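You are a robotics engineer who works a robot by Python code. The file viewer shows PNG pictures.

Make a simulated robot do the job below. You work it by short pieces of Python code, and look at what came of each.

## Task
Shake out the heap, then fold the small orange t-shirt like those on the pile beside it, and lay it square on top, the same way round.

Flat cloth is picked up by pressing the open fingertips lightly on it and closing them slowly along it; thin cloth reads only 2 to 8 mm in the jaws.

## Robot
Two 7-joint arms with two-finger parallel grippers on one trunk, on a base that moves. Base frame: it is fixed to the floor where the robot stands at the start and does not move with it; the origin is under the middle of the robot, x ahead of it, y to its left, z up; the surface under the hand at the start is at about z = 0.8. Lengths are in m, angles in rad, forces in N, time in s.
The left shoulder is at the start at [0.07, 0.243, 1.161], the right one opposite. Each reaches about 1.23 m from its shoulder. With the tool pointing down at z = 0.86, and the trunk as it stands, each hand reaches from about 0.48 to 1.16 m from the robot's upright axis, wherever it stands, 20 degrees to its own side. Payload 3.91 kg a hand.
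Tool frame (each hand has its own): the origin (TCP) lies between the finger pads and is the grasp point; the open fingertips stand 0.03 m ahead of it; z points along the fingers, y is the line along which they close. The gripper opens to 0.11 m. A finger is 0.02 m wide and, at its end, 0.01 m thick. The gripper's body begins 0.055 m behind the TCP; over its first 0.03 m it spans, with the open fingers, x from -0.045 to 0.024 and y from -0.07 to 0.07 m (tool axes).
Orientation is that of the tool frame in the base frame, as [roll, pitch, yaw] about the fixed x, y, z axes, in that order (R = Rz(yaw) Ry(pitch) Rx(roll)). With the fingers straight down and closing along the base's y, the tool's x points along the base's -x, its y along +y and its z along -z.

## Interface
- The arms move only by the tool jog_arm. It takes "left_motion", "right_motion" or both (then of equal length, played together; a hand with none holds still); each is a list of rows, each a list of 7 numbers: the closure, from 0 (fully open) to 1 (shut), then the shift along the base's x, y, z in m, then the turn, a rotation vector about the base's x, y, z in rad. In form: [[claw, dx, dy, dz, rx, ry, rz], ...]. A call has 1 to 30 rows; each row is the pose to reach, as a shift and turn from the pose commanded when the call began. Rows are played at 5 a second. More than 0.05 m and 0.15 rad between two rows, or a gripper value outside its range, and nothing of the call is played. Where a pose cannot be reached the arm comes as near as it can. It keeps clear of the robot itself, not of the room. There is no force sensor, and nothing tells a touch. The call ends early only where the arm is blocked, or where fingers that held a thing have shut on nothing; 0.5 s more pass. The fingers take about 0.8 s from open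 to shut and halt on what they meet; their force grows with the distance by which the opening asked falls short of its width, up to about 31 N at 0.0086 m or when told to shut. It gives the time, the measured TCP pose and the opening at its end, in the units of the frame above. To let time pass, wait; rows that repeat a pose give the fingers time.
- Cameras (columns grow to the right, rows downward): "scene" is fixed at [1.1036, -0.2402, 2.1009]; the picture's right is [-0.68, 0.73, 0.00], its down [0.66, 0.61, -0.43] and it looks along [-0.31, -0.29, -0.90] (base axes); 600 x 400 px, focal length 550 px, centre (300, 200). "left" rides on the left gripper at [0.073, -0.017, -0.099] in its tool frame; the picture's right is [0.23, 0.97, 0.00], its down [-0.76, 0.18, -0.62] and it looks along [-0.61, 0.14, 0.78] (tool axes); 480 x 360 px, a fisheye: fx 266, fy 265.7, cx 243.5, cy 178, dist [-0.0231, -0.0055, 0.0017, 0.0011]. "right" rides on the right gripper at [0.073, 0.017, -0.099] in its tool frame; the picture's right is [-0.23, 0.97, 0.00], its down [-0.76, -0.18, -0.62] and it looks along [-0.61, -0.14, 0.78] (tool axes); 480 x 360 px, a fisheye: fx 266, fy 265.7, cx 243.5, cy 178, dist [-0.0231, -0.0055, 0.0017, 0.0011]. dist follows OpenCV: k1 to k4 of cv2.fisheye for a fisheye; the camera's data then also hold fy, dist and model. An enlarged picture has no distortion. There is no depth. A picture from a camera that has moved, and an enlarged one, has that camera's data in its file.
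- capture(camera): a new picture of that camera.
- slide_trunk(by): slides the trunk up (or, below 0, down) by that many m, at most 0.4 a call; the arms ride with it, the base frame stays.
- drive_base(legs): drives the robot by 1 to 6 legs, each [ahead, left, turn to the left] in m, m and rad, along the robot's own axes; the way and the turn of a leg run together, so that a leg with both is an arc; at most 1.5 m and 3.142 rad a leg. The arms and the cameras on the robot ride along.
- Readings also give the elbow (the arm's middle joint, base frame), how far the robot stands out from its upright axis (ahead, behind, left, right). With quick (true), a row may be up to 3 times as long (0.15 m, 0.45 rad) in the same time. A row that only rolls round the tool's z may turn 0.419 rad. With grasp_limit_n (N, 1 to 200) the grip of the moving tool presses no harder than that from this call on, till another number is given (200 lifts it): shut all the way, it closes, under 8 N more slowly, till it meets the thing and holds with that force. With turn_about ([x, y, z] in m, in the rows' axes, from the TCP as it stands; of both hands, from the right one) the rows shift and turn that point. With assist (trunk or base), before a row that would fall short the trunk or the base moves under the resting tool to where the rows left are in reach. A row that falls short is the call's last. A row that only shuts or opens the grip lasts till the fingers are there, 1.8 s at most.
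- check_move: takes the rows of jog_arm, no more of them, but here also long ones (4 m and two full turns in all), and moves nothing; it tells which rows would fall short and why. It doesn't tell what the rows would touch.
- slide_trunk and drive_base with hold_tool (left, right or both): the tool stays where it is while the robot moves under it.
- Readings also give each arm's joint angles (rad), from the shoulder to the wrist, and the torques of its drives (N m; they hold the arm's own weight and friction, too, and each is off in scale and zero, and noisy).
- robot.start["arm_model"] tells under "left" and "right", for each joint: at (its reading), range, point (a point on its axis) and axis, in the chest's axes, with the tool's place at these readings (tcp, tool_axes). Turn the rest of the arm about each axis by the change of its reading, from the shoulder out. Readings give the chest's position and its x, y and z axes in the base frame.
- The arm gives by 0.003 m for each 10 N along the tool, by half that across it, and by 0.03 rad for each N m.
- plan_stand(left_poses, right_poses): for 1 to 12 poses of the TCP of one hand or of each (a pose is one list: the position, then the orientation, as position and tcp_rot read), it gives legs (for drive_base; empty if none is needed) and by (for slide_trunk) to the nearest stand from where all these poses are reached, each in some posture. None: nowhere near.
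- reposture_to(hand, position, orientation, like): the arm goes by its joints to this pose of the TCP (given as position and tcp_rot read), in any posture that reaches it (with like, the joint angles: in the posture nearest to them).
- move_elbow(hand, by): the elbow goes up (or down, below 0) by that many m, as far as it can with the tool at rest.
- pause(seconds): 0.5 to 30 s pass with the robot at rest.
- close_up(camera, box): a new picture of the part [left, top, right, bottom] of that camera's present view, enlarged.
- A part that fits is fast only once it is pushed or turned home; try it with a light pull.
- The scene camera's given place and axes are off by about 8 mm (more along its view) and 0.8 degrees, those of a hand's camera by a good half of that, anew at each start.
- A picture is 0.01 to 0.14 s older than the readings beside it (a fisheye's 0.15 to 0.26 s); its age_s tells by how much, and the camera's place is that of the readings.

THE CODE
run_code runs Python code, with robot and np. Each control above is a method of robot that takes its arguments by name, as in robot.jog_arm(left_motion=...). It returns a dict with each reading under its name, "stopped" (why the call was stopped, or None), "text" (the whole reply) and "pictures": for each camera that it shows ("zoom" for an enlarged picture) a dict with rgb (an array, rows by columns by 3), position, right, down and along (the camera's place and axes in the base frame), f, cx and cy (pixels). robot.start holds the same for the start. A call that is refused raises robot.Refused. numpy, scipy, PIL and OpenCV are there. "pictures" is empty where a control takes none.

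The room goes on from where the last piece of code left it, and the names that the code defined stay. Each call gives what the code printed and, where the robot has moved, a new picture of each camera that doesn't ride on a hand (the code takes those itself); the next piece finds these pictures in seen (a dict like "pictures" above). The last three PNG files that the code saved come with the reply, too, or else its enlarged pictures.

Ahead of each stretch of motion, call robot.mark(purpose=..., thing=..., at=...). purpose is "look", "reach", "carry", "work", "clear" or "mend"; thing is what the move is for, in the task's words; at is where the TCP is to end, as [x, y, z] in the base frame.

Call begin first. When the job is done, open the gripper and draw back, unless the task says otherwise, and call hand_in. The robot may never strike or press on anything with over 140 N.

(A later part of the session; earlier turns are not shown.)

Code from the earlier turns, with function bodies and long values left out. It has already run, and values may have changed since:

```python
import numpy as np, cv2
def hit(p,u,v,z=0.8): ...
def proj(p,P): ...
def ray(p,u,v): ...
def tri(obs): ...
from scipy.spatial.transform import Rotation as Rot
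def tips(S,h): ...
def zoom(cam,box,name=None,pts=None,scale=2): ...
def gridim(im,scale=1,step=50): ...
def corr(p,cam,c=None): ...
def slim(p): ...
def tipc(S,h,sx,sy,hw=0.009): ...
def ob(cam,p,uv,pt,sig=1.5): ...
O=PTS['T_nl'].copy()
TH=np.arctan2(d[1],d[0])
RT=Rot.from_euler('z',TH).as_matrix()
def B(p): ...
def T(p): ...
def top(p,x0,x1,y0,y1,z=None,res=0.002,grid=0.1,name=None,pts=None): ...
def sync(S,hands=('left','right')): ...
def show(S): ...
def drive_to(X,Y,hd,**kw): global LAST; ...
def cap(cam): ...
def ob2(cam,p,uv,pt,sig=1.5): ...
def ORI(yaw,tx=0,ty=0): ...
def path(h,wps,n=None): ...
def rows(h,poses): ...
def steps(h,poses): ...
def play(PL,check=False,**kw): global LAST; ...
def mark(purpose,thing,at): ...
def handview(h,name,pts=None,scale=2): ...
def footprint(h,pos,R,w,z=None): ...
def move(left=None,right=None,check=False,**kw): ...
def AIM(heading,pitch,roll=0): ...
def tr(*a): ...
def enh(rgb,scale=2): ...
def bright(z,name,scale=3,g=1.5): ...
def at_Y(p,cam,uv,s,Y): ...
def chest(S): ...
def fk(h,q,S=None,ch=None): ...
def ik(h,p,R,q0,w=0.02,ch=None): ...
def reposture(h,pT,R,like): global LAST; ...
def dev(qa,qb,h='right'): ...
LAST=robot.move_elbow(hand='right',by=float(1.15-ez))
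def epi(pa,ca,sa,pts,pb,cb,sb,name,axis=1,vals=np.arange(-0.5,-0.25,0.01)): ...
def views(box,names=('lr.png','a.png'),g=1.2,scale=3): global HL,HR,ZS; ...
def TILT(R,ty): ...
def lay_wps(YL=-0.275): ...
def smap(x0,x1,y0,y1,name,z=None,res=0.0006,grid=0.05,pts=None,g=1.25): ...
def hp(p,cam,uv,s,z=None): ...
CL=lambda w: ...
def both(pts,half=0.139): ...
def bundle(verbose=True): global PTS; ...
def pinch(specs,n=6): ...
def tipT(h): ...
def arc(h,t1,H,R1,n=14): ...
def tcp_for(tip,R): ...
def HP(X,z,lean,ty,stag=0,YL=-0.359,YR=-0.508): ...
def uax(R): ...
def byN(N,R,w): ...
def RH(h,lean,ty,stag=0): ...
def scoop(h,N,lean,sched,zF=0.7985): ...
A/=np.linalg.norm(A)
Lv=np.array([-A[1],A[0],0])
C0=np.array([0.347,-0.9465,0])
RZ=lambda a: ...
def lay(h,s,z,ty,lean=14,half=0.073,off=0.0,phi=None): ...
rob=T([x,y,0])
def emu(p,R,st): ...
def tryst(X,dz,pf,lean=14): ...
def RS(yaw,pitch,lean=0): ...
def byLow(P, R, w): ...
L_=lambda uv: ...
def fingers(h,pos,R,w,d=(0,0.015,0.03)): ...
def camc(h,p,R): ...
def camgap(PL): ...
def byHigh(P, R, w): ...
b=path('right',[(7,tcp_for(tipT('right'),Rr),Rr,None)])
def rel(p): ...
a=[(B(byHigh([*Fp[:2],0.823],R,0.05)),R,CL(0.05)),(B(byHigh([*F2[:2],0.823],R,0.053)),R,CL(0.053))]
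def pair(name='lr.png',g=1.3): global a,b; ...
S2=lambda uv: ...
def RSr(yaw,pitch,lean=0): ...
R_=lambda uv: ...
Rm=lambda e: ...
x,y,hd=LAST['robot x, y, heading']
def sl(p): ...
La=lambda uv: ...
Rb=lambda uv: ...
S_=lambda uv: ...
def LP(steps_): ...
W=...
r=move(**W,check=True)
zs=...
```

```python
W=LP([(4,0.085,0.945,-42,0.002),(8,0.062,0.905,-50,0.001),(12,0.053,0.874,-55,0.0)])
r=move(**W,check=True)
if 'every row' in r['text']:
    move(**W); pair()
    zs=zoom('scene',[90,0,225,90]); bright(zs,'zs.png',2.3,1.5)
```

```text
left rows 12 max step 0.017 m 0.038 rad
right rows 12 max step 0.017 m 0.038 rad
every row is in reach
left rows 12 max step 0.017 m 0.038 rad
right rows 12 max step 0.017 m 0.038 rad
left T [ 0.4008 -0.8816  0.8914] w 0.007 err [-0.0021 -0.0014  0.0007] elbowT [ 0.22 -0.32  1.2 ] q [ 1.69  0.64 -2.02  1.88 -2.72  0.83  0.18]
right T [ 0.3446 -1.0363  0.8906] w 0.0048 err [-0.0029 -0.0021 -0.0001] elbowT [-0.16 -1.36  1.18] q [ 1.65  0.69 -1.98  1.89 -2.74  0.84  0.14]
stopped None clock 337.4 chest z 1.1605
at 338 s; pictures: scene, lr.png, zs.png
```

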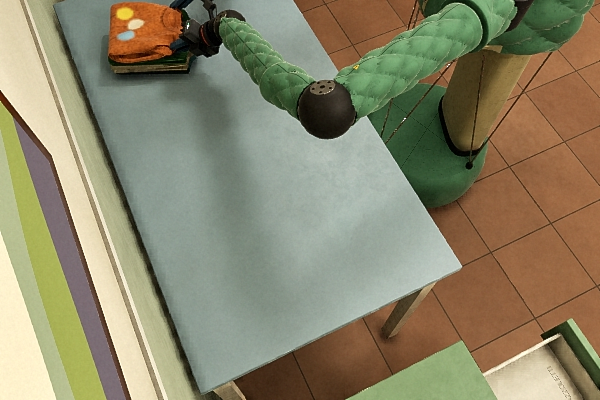

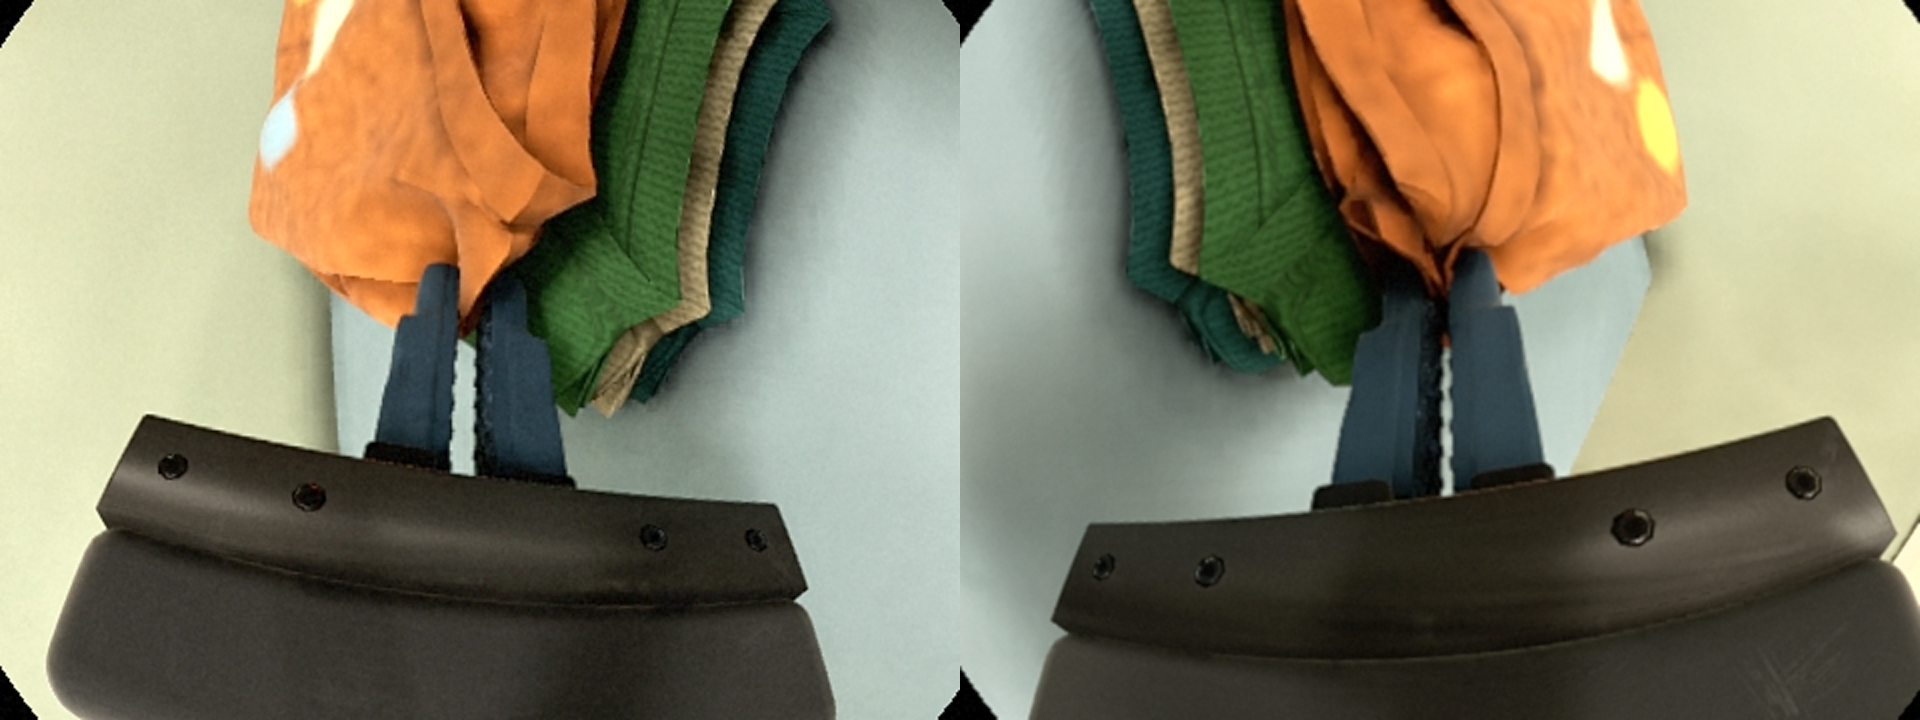

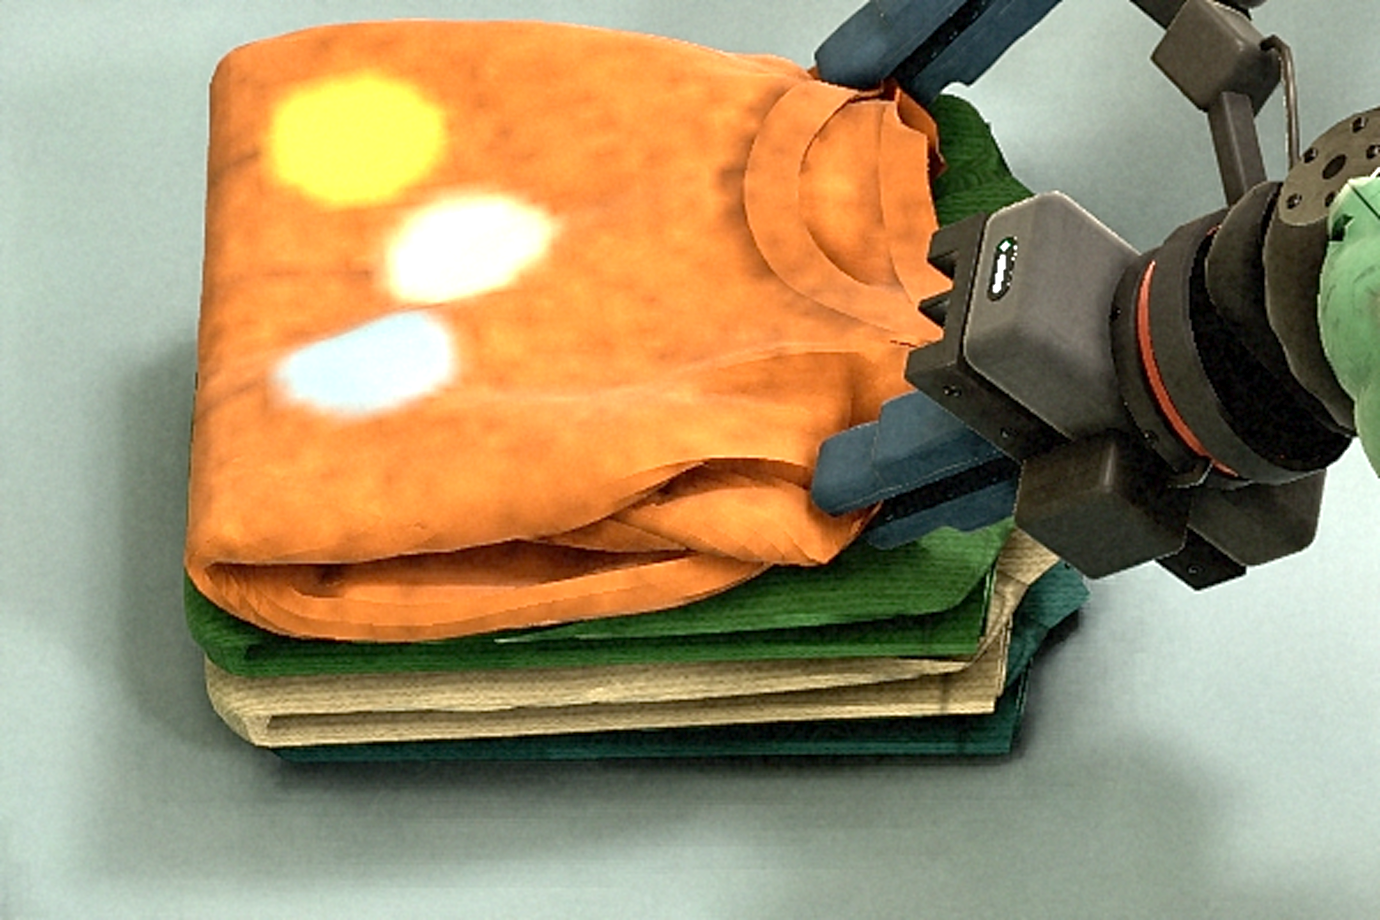

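```python
La=lambda uv:(a,'left',2,uv); Rb=lambda uv:(b,'right',2,uv); S_=lambda uv:(zs,'scene',2.3,uv)
for nm,obs in [('yellow',[Rb((698,125)),S_((358,138))]),('cream',[Rb((648,45)),S_((468,247))]),('blue',[La((278,128)),S_((365,362))]),('foldL',[La((250,225)),S_((190,565))]),('foldR',[Rb((726,210)),S_((220,58))]),('collar base L',[La((482,208)),S_((905,345))]),('collar mid',[Rb((540,100)),S_((800,190))])]:
    p,e=tr(*obs); print(nm,sl(p),e)
zl=zoom('left',[200,0,340,200]); bright(zl,'zl.png',2,1.5)
zr=zoom('right',[130,0,300,200]); bright(zr,'zr.png',2,1.5)
z3=zoom('scene',[135,30,195,70]); bright(z3,'z3.png',2,1.5)
```

```text
yellow [ 0.1868 -0.0487  0.899 ] [0.0005 0.0005]
cream [ 0.1568 -0.0128  0.892 ] [0.0004 0.0004]
blue [0.1805 0.0362 0.9   ] [0.0015 0.0015]
foldL [0.2289 0.0963 0.893 ] [0. 0.]
foldR [ 0.2304 -0.0957  0.893 ] [0.0034 0.0034]
collar base L [0.032  0.0409 0.896 ] [0.0014 0.0014]
collar mid [ 0.0652 -0.0301  0.89  ] [0.0033 0.0033]
at 338 s; pictures: zl.png, zr.png, z3.png
```

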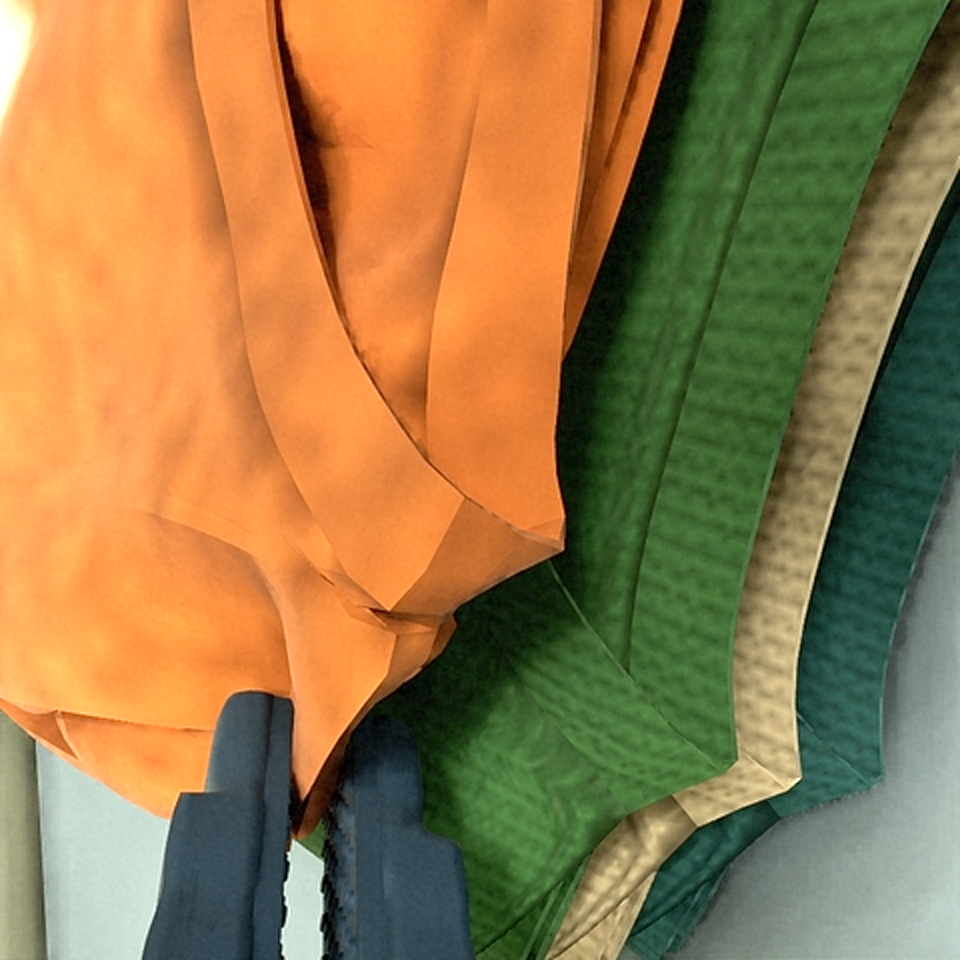

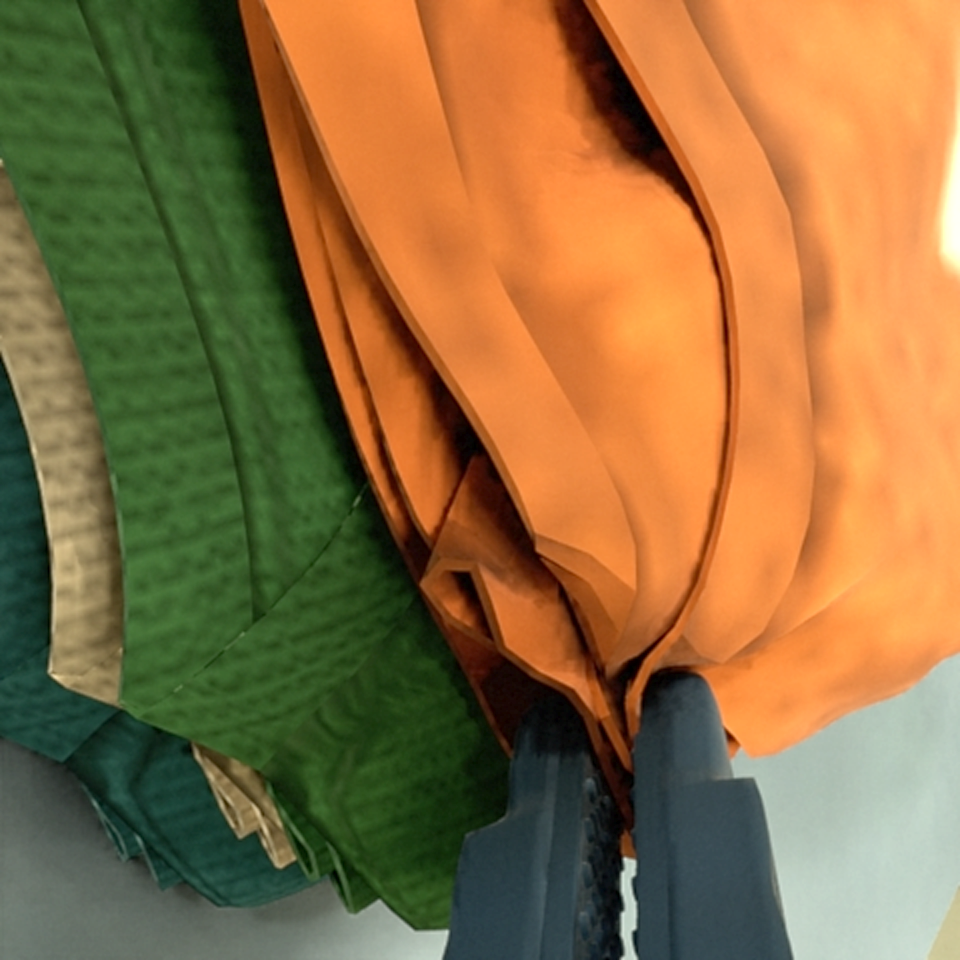

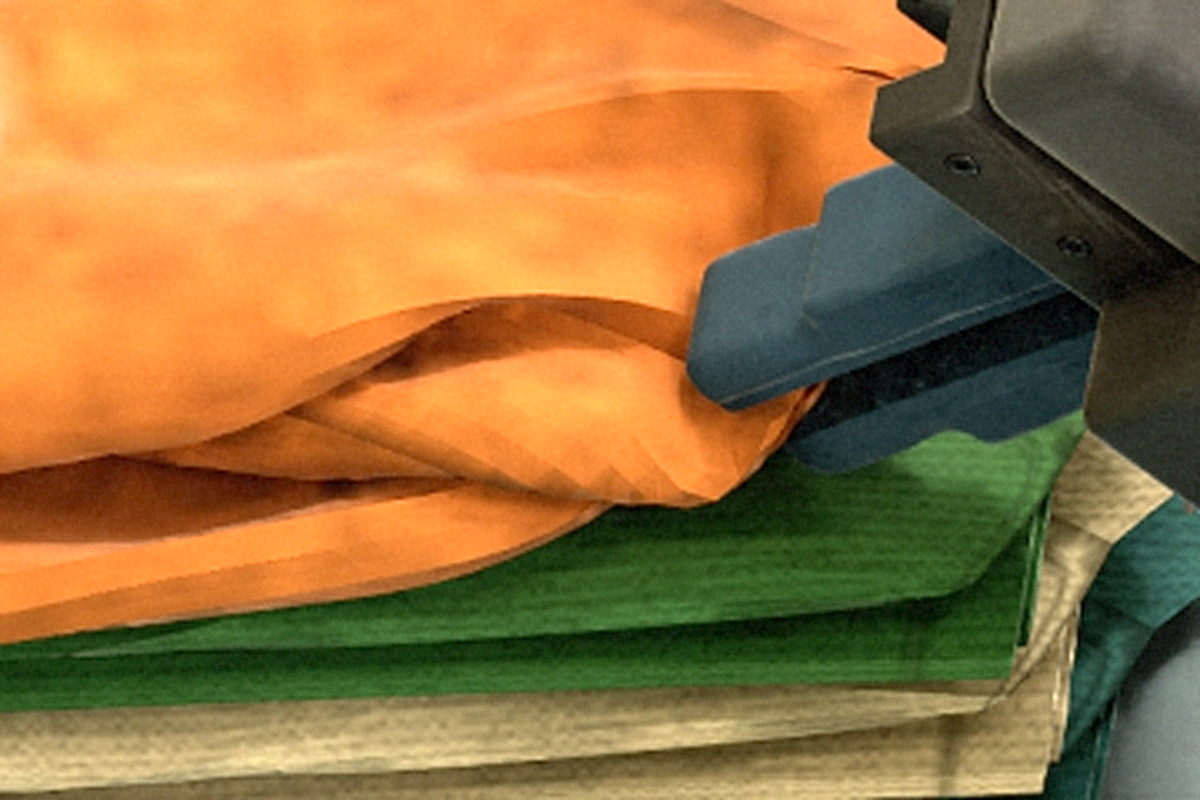

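```python
W={}
for h in('left','right'):
    W[h]=[(n,*lay(h,s,z,ty,14,half,0.0),CL(w)) for n,s,z,ty,half,w in[(2,0.051,0.871,-55,0.0745,0.008),(4,0.046,0.872,-54,0.0755,0.02),(8,0.0,0.878,-50,0.08,0.024),(13,-0.01,0.94,-25,0.082,0.034)]]
r=move(**W,check=True)
if 'every row' in r['text']:
    mark('clear','folded orange t-shirt',W['right'][-1][1])
    move(**W); pair()
    zs=zoom('scene',[90,0,225,90]); bright(zs,'zs.png',2.3,1.3)
```

```text
left rows 13 max step 0.020 m 0.122 rad
right rows 13 max step 0.020 m 0.122 rad
every row is in reach
left rows 13 max step 0.020 m 0.122 rad
right rows 13 max step 0.020 m 0.122 rad
left T [ 0.3552 -0.8569  0.9667] w 0.0336 err [-0.0019 -0.0013  0.0003] elbowT [ 0.2  -0.32  1.31] q [ 1.94  0.63 -2.09  1.87 -1.74  0.83 -0.3 ]
right T [ 0.2937 -1.0259  0.9657] w 0.0323 err [-0.0029 -0.0022 -0.0007] elbowT [-0.17 -1.35  1.29] q [ 1.9   0.69 -2.03  1.89 -1.78  0.87 -0.31]
stopped None clock 340.6 chest z 1.16
at 341 s; pictures: scene, lr.png, zs.png
```

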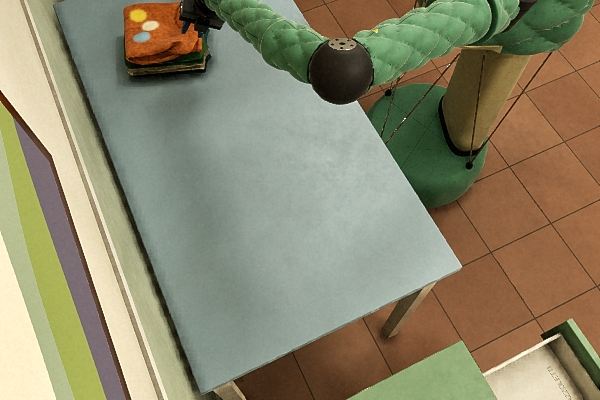

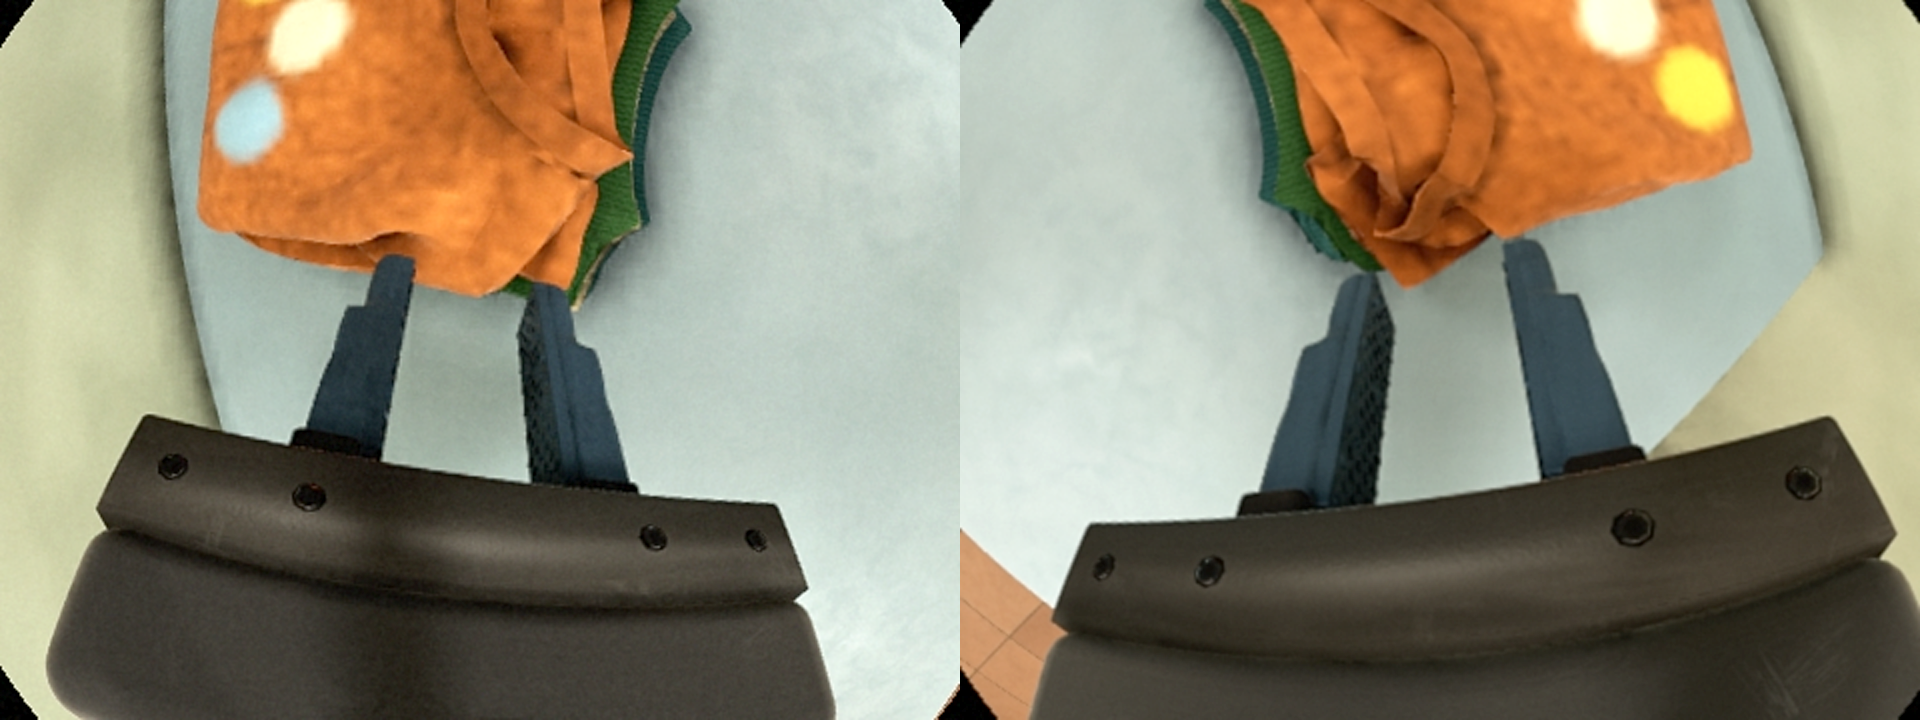

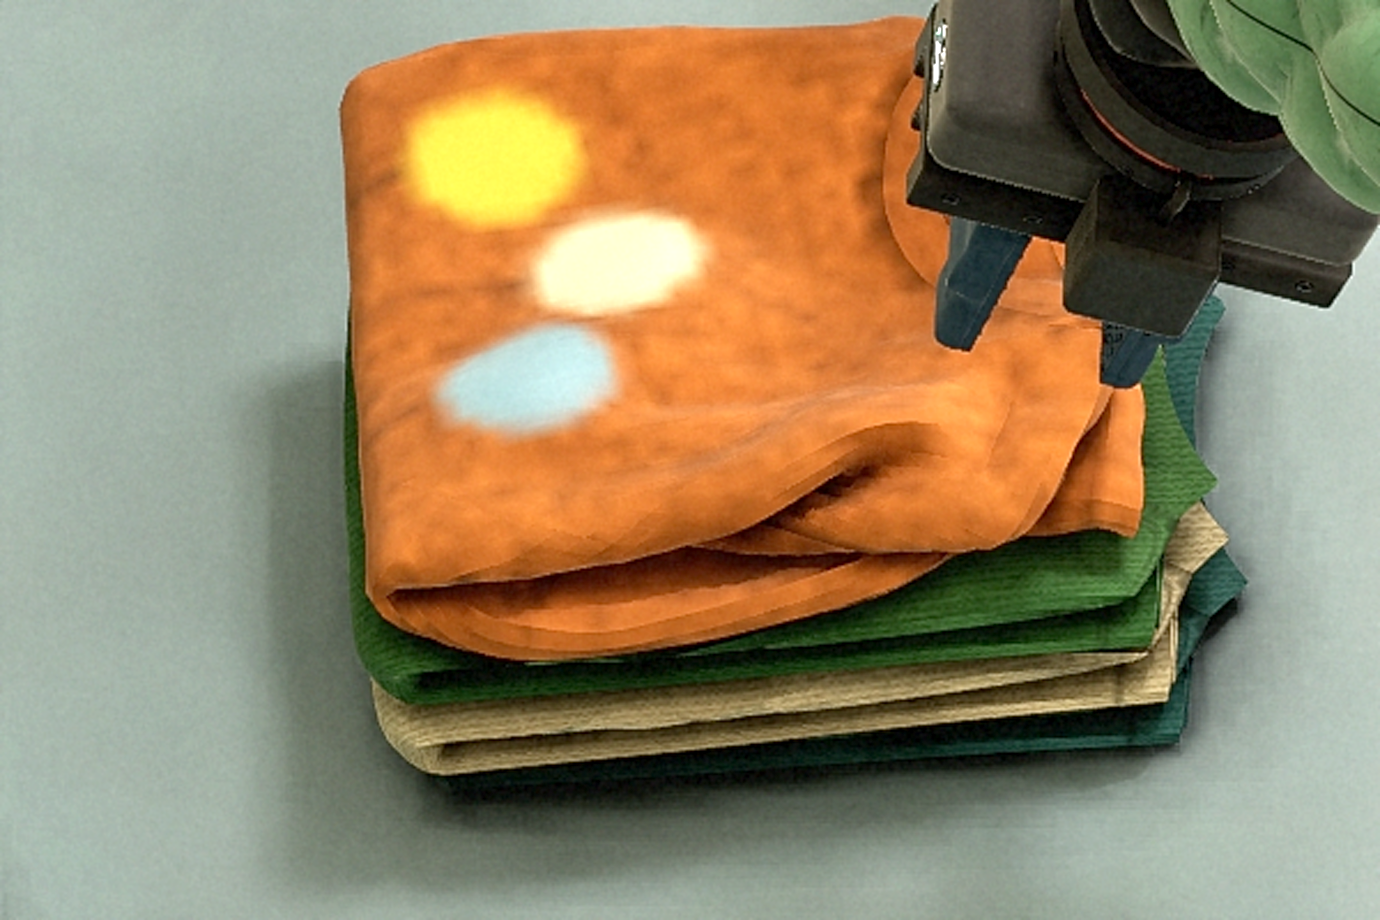

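```python
old={'green tipL':((1054,493),0.845),'beige tipL':((1068,551),0.826),'teal tipL':((1090,594),0.807),'teal tipR':((1096,320),0.807),'green slot':((243,652),0.846),'beige slot':((268,722),0.828),'teal hem':((1011,752),0.802),'beige hem':((995,712),0.821),'green hem':((978,655),0.84)}
new={'green tipL':(1216,479),'beige tipL':(1229,538),'teal tipL':(1249,582),'teal tipR':(1224,305),'green slot':(416,680),'beige slot':(440,750),'teal hem':(1179,743),'beige hem':(1167,700),'green hem':(1152,645)}
O=np.array([sl(hp(zs,'scene',old[k][0],2.3,old[k][1])) for k in old]); N_=np.array([sl(hp(zs,'scene',new[k],2.3,old[k][1])) for k in old])
for k,o,n in zip(old,O,N_): print(k,o,n,(n-o)[:2].round(4))
def fit(O,N_):
    o=O[:,:2]-O[:,:2].mean(0); n=N_[:,:2]-N_[:,:2].mean(0)
    th=np.arctan2((o[:,0]*n[:,1]-o[:,1]*n[:,0]).sum(),(o*n).sum()); Q=np.array([[np.cos(th),-np.sin(th)],[np.sin(th),np.cos(th)]])
    t=N_[:,:2].mean(0)-Q@O[:,:2].mean(0); c=np.array([0.125,0]); print('turn',np.degrees(th).round(2),'centre shift',(Q@c+t-c).round(4),'res',np.abs(O[:,:2]@Q.T+t-N_[:,:2]).max().round(4)); return Q,t
Qp,tp=fit(O,N_)
zl=zoom('left',[220,0,360,170]); bright(zl,'zl.png',2,1.4)
zr=zoom('right',[110,0,290,160]); bright(zr,'zr.png',2,1.4)
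```

```text
Traceback (most recent call last):
  File "code134", line 3, in <module>
    O=np.array([sl(hp(zs,'scene',old[k][0],2.3,old[k][1])) for k in old]); N_=np.array([sl(hp(zs,'scene',new[k],2.3,old[k][1])) for k in old])
                                                                                        ~~^^^^^^^^^^^^^^^^^^^^^^^^^^^^^^^^^^^^^
  File "code128", line 5, in sl
    def sl(p): p=np.array(p); return np.round([(p-C0)@A,(p-C0)@Lv,p[2]],4)
                                     ~~~~~~~~^^^^^^^^^^^^^^^^^^^^^^^^^^^^^
ValueError: setting an array element with a sequence. The requested array has an inhomogeneous shape after 1 dimensions. The detected shape was (3,) + inhomogeneous part.
at 341 s; pictures: none, as the robot has not moved
```

```python
print(rob, TH)
print(np.array([-0.0415,-0.5127,0])-RT@rob)
```

```text
[-0.41611795 -0.42882182  0.        ] -0.3660471658001269
[ 0.50053694 -0.26122782  0.        ]
at 341 s; pictures: none, as the robot has not moved
```

```python
O=np.array([-0.0415,-0.5127,0])-RT@rob
print(sl(tipT('left')),sl(tipT('right')))
OLD=np.array([sl(hp(zs,'scene',old[k][0],2.3,old[k][1])) for k in old]); NEW=np.array([sl(hp(zs,'scene',new[k],2.3,old[k][1])) for k in old])
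for k,o_,n_ in zip(old,OLD,NEW): print(k,o_,n_,(n_-o_)[:2].round(4))
def fitp(P_,N_):
    o=P_[:,:2]-P_[:,:2].mean(0); n=N_[:,:2]-N_[:,:2].mean(0)
    th=np.arctan2((o[:,0]*n[:,1]-o[:,1]*n[:,0]).sum(),(o*n).sum()); Q=np.array([[np.cos(th),-np.sin(th)],[np.sin(th),np.cos(th)]])
    t=N_[:,:2].mean(0)-Q@P_[:,:2].mean(0); c=np.array([0.125,0]); print('turn',np.degrees(th).round(2),'centre shift',(Q@c+t-c).round(4),'res',np.abs(P_[:,:2]@Q.T+t-N_[:,:2]).max().round(4)); return Q,t
Qp,tp=fitp(OLD,NEW)
zl=zoom('left',[220,0,360,170]); bright(zl,'zl.png',2,1.4)
zr=zoom('right',[110,0,290,160]); bright(zr,'zr.png',2,1.4)
```

```text
[-0.01   0.082  0.94 ] [-0.01  -0.082  0.94 ]
green tipL [0.0009 0.0513 0.845 ] [-0.0454  0.0507  0.845 ] [-0.0463 -0.0006]
beige tipL [2.00e-04 5.63e-02 8.26e-01] [-0.0462  0.0561  0.826 ] [-0.0464 -0.0002]
teal tipL [-0.0029  0.0563  0.807 ] [-0.0493  0.0565  0.807 ] [-0.0464  0.0002]
teal tipR [-0.0068 -0.0478  0.807 ] [-0.0452 -0.0499  0.807 ] [-0.0384 -0.0021]
green slot [0.2289 0.0868 0.846 ] [0.1801 0.1016 0.846 ] [-0.0488  0.0148]
beige slot [0.2269 0.0972 0.828 ] [0.1781 0.112  0.828 ] [-0.0488  0.0148]
teal hem [0.0217 0.1076 0.802 ] [-0.0266  0.1092  0.802 ] [-0.0483  0.0016]
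beige hem [0.0228 0.1084 0.821 ] [-0.0261  0.109   0.821 ] [-0.0489  0.0006]
green hem [0.0241 0.1034 0.84  ] [-0.025   0.1047  0.84  ] [-0.0491  0.0013]
turn 3.84 centre shift [-0.0424  0.0081] res 0.0014
at 341 s; pictures: zl.png, zr.png
```

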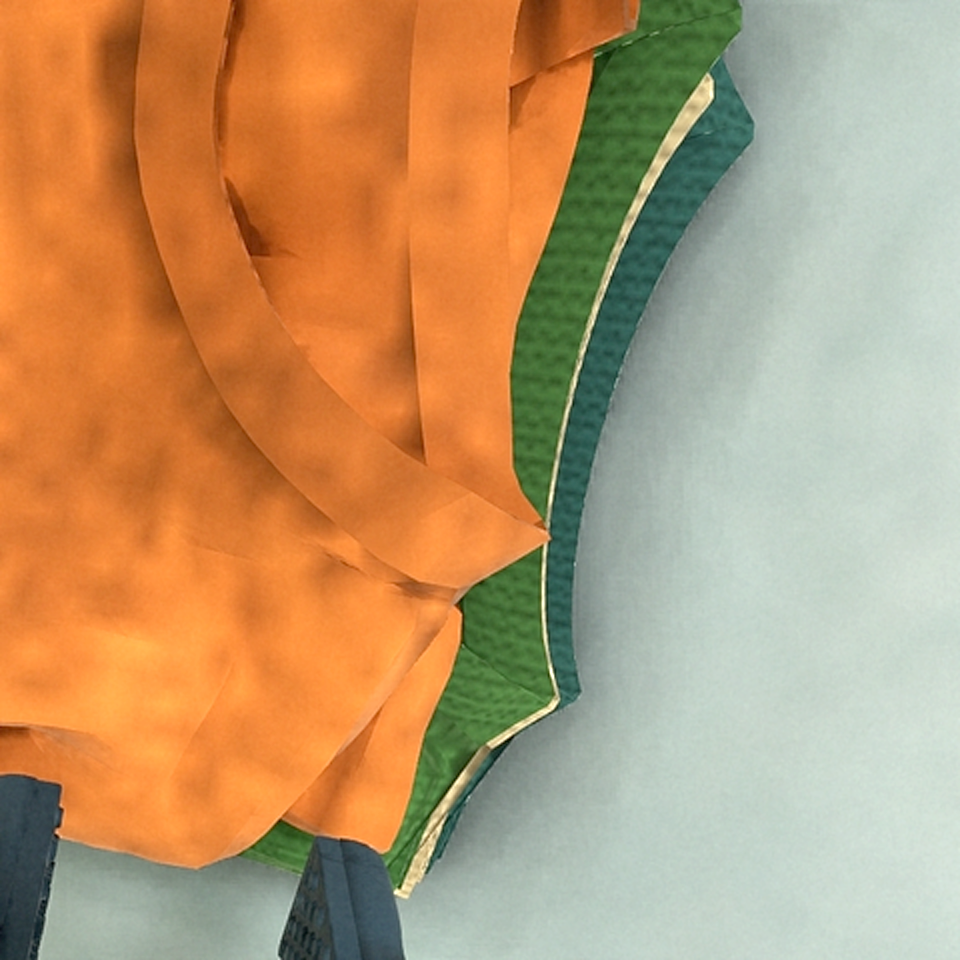

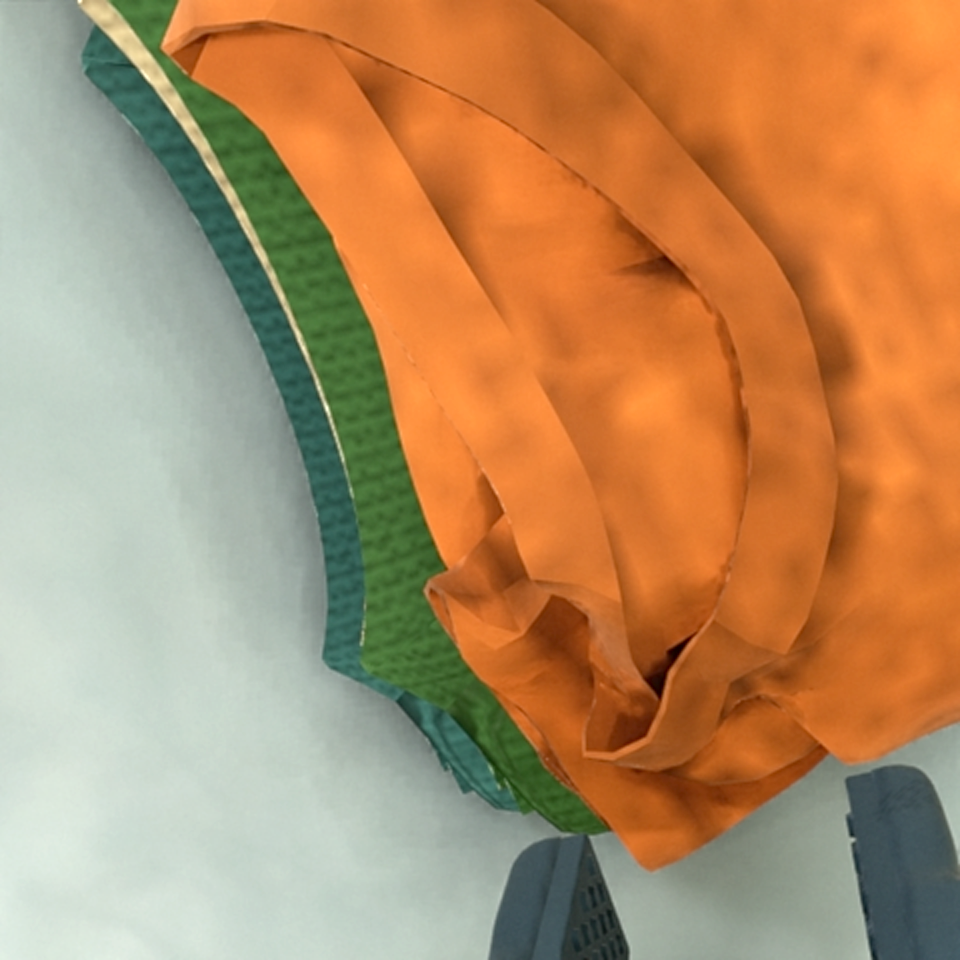

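```python
W={}
for h in('left','right'):
    W[h]=[(n,*lay(h,s,z,ty,14,half,0.002),CL(w)) for n,s,z,ty,half,w in[(4,-0.07,0.915,-28,0.08,0.012),(9,-0.078,0.835,-30,0.079,0.0),(12,-0.062,0.824,-30,0.079,0.0),(18,-0.02,0.824,-30,0.079,0.0)]]
r=move(**W,check=True)
def pilepic():
    global zs
    zs=zoom('scene',[90,0,225,90]); bright(zs,'zs.png',2.3,1.3)
if 'every row' in r['text']:
    mark('mend','the pile: push it back to its place',W['right'][-1][1])
    move(**W); pair(); pilepic()
```

```text
left rows 18 max step 0.021 m 0.016 rad
right rows 18 max step 0.021 m 0.016 rad
every row is in reach
left rows 18 max step 0.021 m 0.016 rad
right rows 18 max step 0.021 m 0.016 rad
left T [ 0.3433 -0.8539  0.8495] w 0.0 err [-0.002  -0.0015  0.0003] elbowT [ 0.22 -0.33  1.25] q [ 1.8   0.61 -2.15  1.9  -2.11  0.74 -0.06]
right T [ 0.284  -1.017   0.8485] w 0.0 err [-0.0028 -0.0022 -0.0007] elbowT [-0.15 -1.35  1.23] q [ 1.76  0.66 -2.1   1.91 -2.14  0.77 -0.08]
stopped None clock 344.7 chest z 1.1597
at 345 s; pictures: scene, lr.png, zs.png
```

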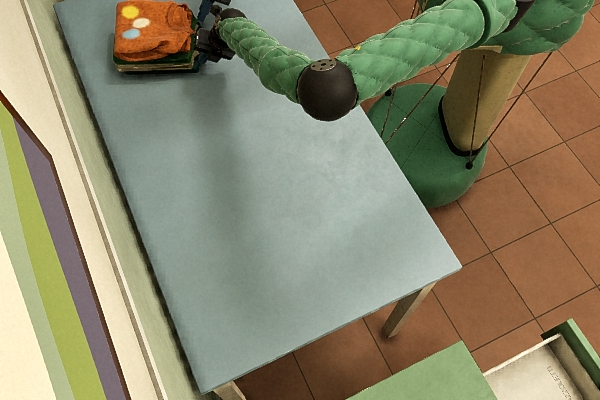

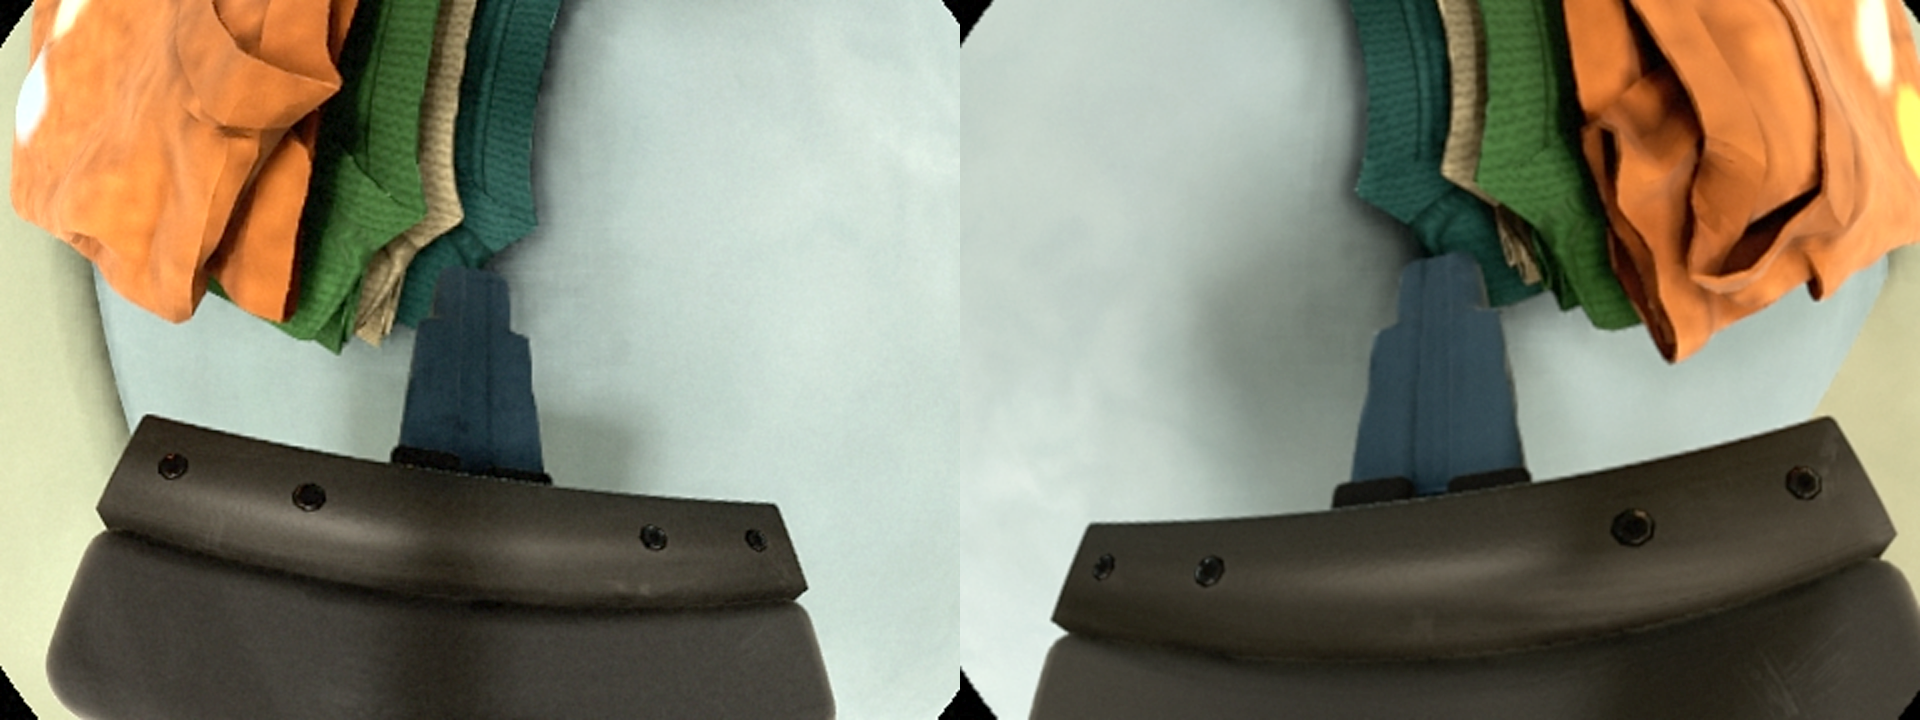

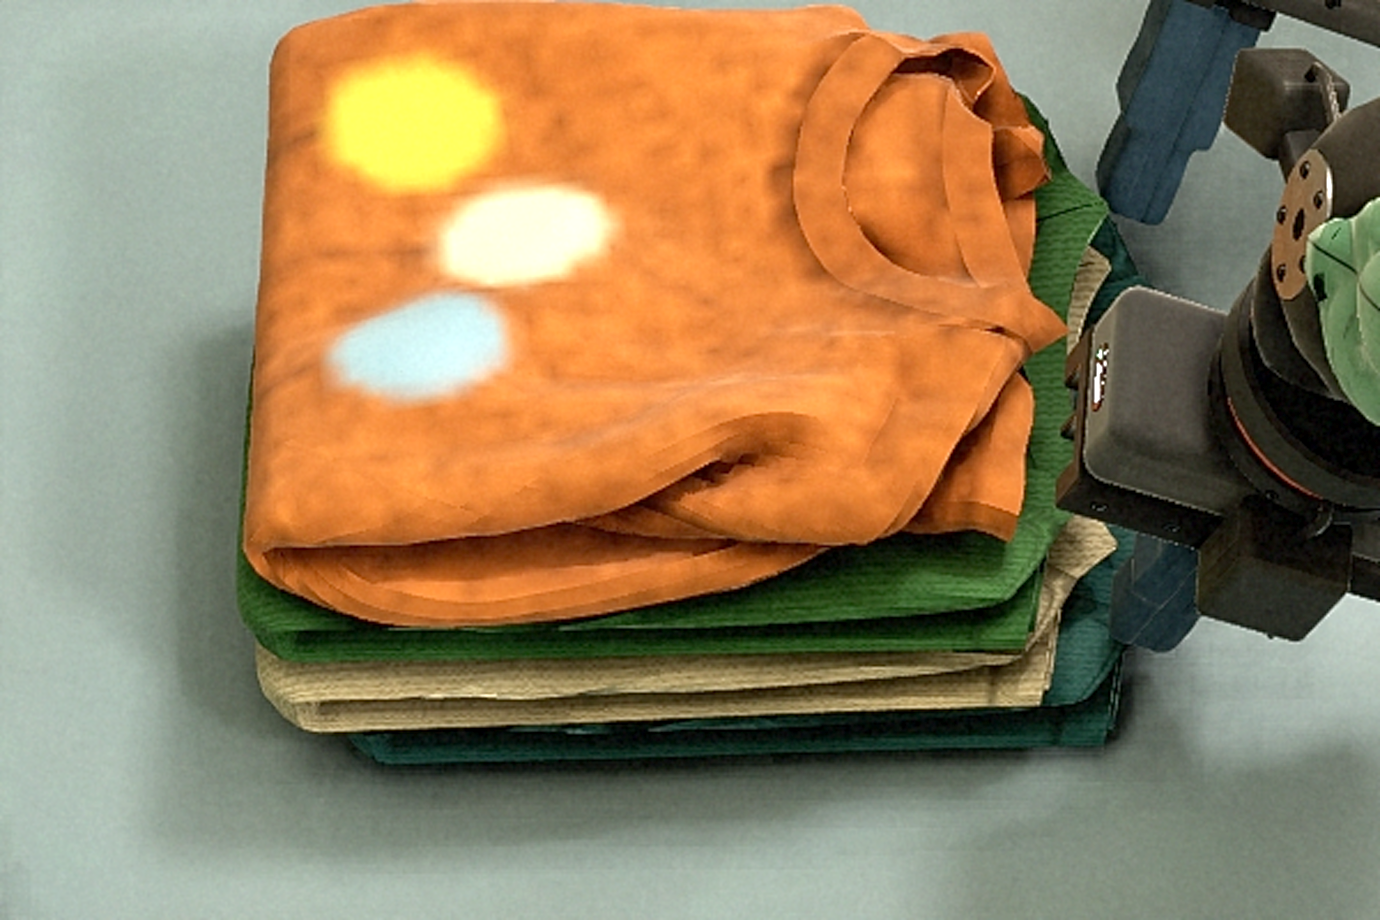

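```python
def pileshift(new):
    for k in new:
        o_=sl(hp(zs,'scene',old[k][0],2.3,old[k][1])); n_=sl(hp(zs,'scene',new[k],2.3,old[k][1])); print(k,(n_-o_)[:2].round(4))
old['green tipR']=((1052,212),0.85); old['beige tipR']=((1057,267),0.826); old['teal far']=((285,760),0.802)
pileshift({'green slot':(297,636),'beige slot':(320,707),'teal hem':(1108,744),'beige hem':(1042,704),'green hem':(1030,645),'beige tipL':(1117,544),'green tipR':(1108,205),'beige tipR':(1110,262),'teal far':(378,762)})
for nm,cam,p_,uv,z in [('teal tipL','left',a,(538,222),0.807),('teal tipR','right',b,(396,191),0.807),('beige tipL','left',a,(463,218),0.826),('green tipL','left',a,(425,219),0.845),('green tipR','right',b,(514,184),0.848)]: print(nm,sl(hp(p_,cam,uv,2,z)))
```

```text
green slot [-0.0149 -0.0042]
beige slot [-0.0145 -0.0039]
teal hem [-0.0279 -0.0001]
beige hem [-0.0134 -0.0016]
green hem [-0.0147 -0.0021]
beige tipL [-0.0141 -0.0012]
green tipR [-0.0164 -0.001 ]
beige tipR [-0.0157 -0.0004]
teal far [-0.0267  0.0033]
teal tipL [-0.0303  0.0545  0.807 ]
teal tipR [-0.0327 -0.0501  0.807 ]
beige tipL [-0.0145  0.0565  0.826 ]
green tipL [-0.0135  0.0559  0.845 ]
green tipR [-0.019  -0.0529  0.848 ]
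at 345 s; pictures: none, as the robot has not moved
```

```python
W={}
for h in('left','right'):
    W[h]=[(n,*lay(h,s,z,ty,14,half,0.002),CL(w)) for n,s,z,ty,half,w in[(3,-0.046,0.828,-30,0.079,0.0),(6,-0.05,0.811,-32,0.079,0.0),(12,-0.02,0.811,-32,0.079,0.0)]]
r=move(**W,check=True)
if 'every row' in r['text']:
    move(**W); pair(); pilepic()
```

```text
left rows 12 max step 0.011 m 0.017 rad
right rows 12 max step 0.011 m 0.017 rad
every row is in reach
left rows 12 max step 0.011 m 0.017 rad
right rows 12 max step 0.011 m 0.017 rad
left T [ 0.3414 -0.8529  0.8369] w 0.0 err [-0.0027 -0.0005  0.0012] elbowT [ 0.22 -0.33  1.24] q [ 1.78  0.62 -2.15  1.9  -2.21  0.74 -0.  ]
right T [ 0.2828 -1.0163  0.8363] w 0.0 err [-0.003  -0.0017  0.0006] elbowT [-0.15 -1.35  1.21] q [ 1.73  0.66 -2.09  1.91 -2.22  0.77 -0.04]
stopped None clock 347.4 chest z 1.1606
at 347 s; pictures: scene, lr.png, zs.png
```

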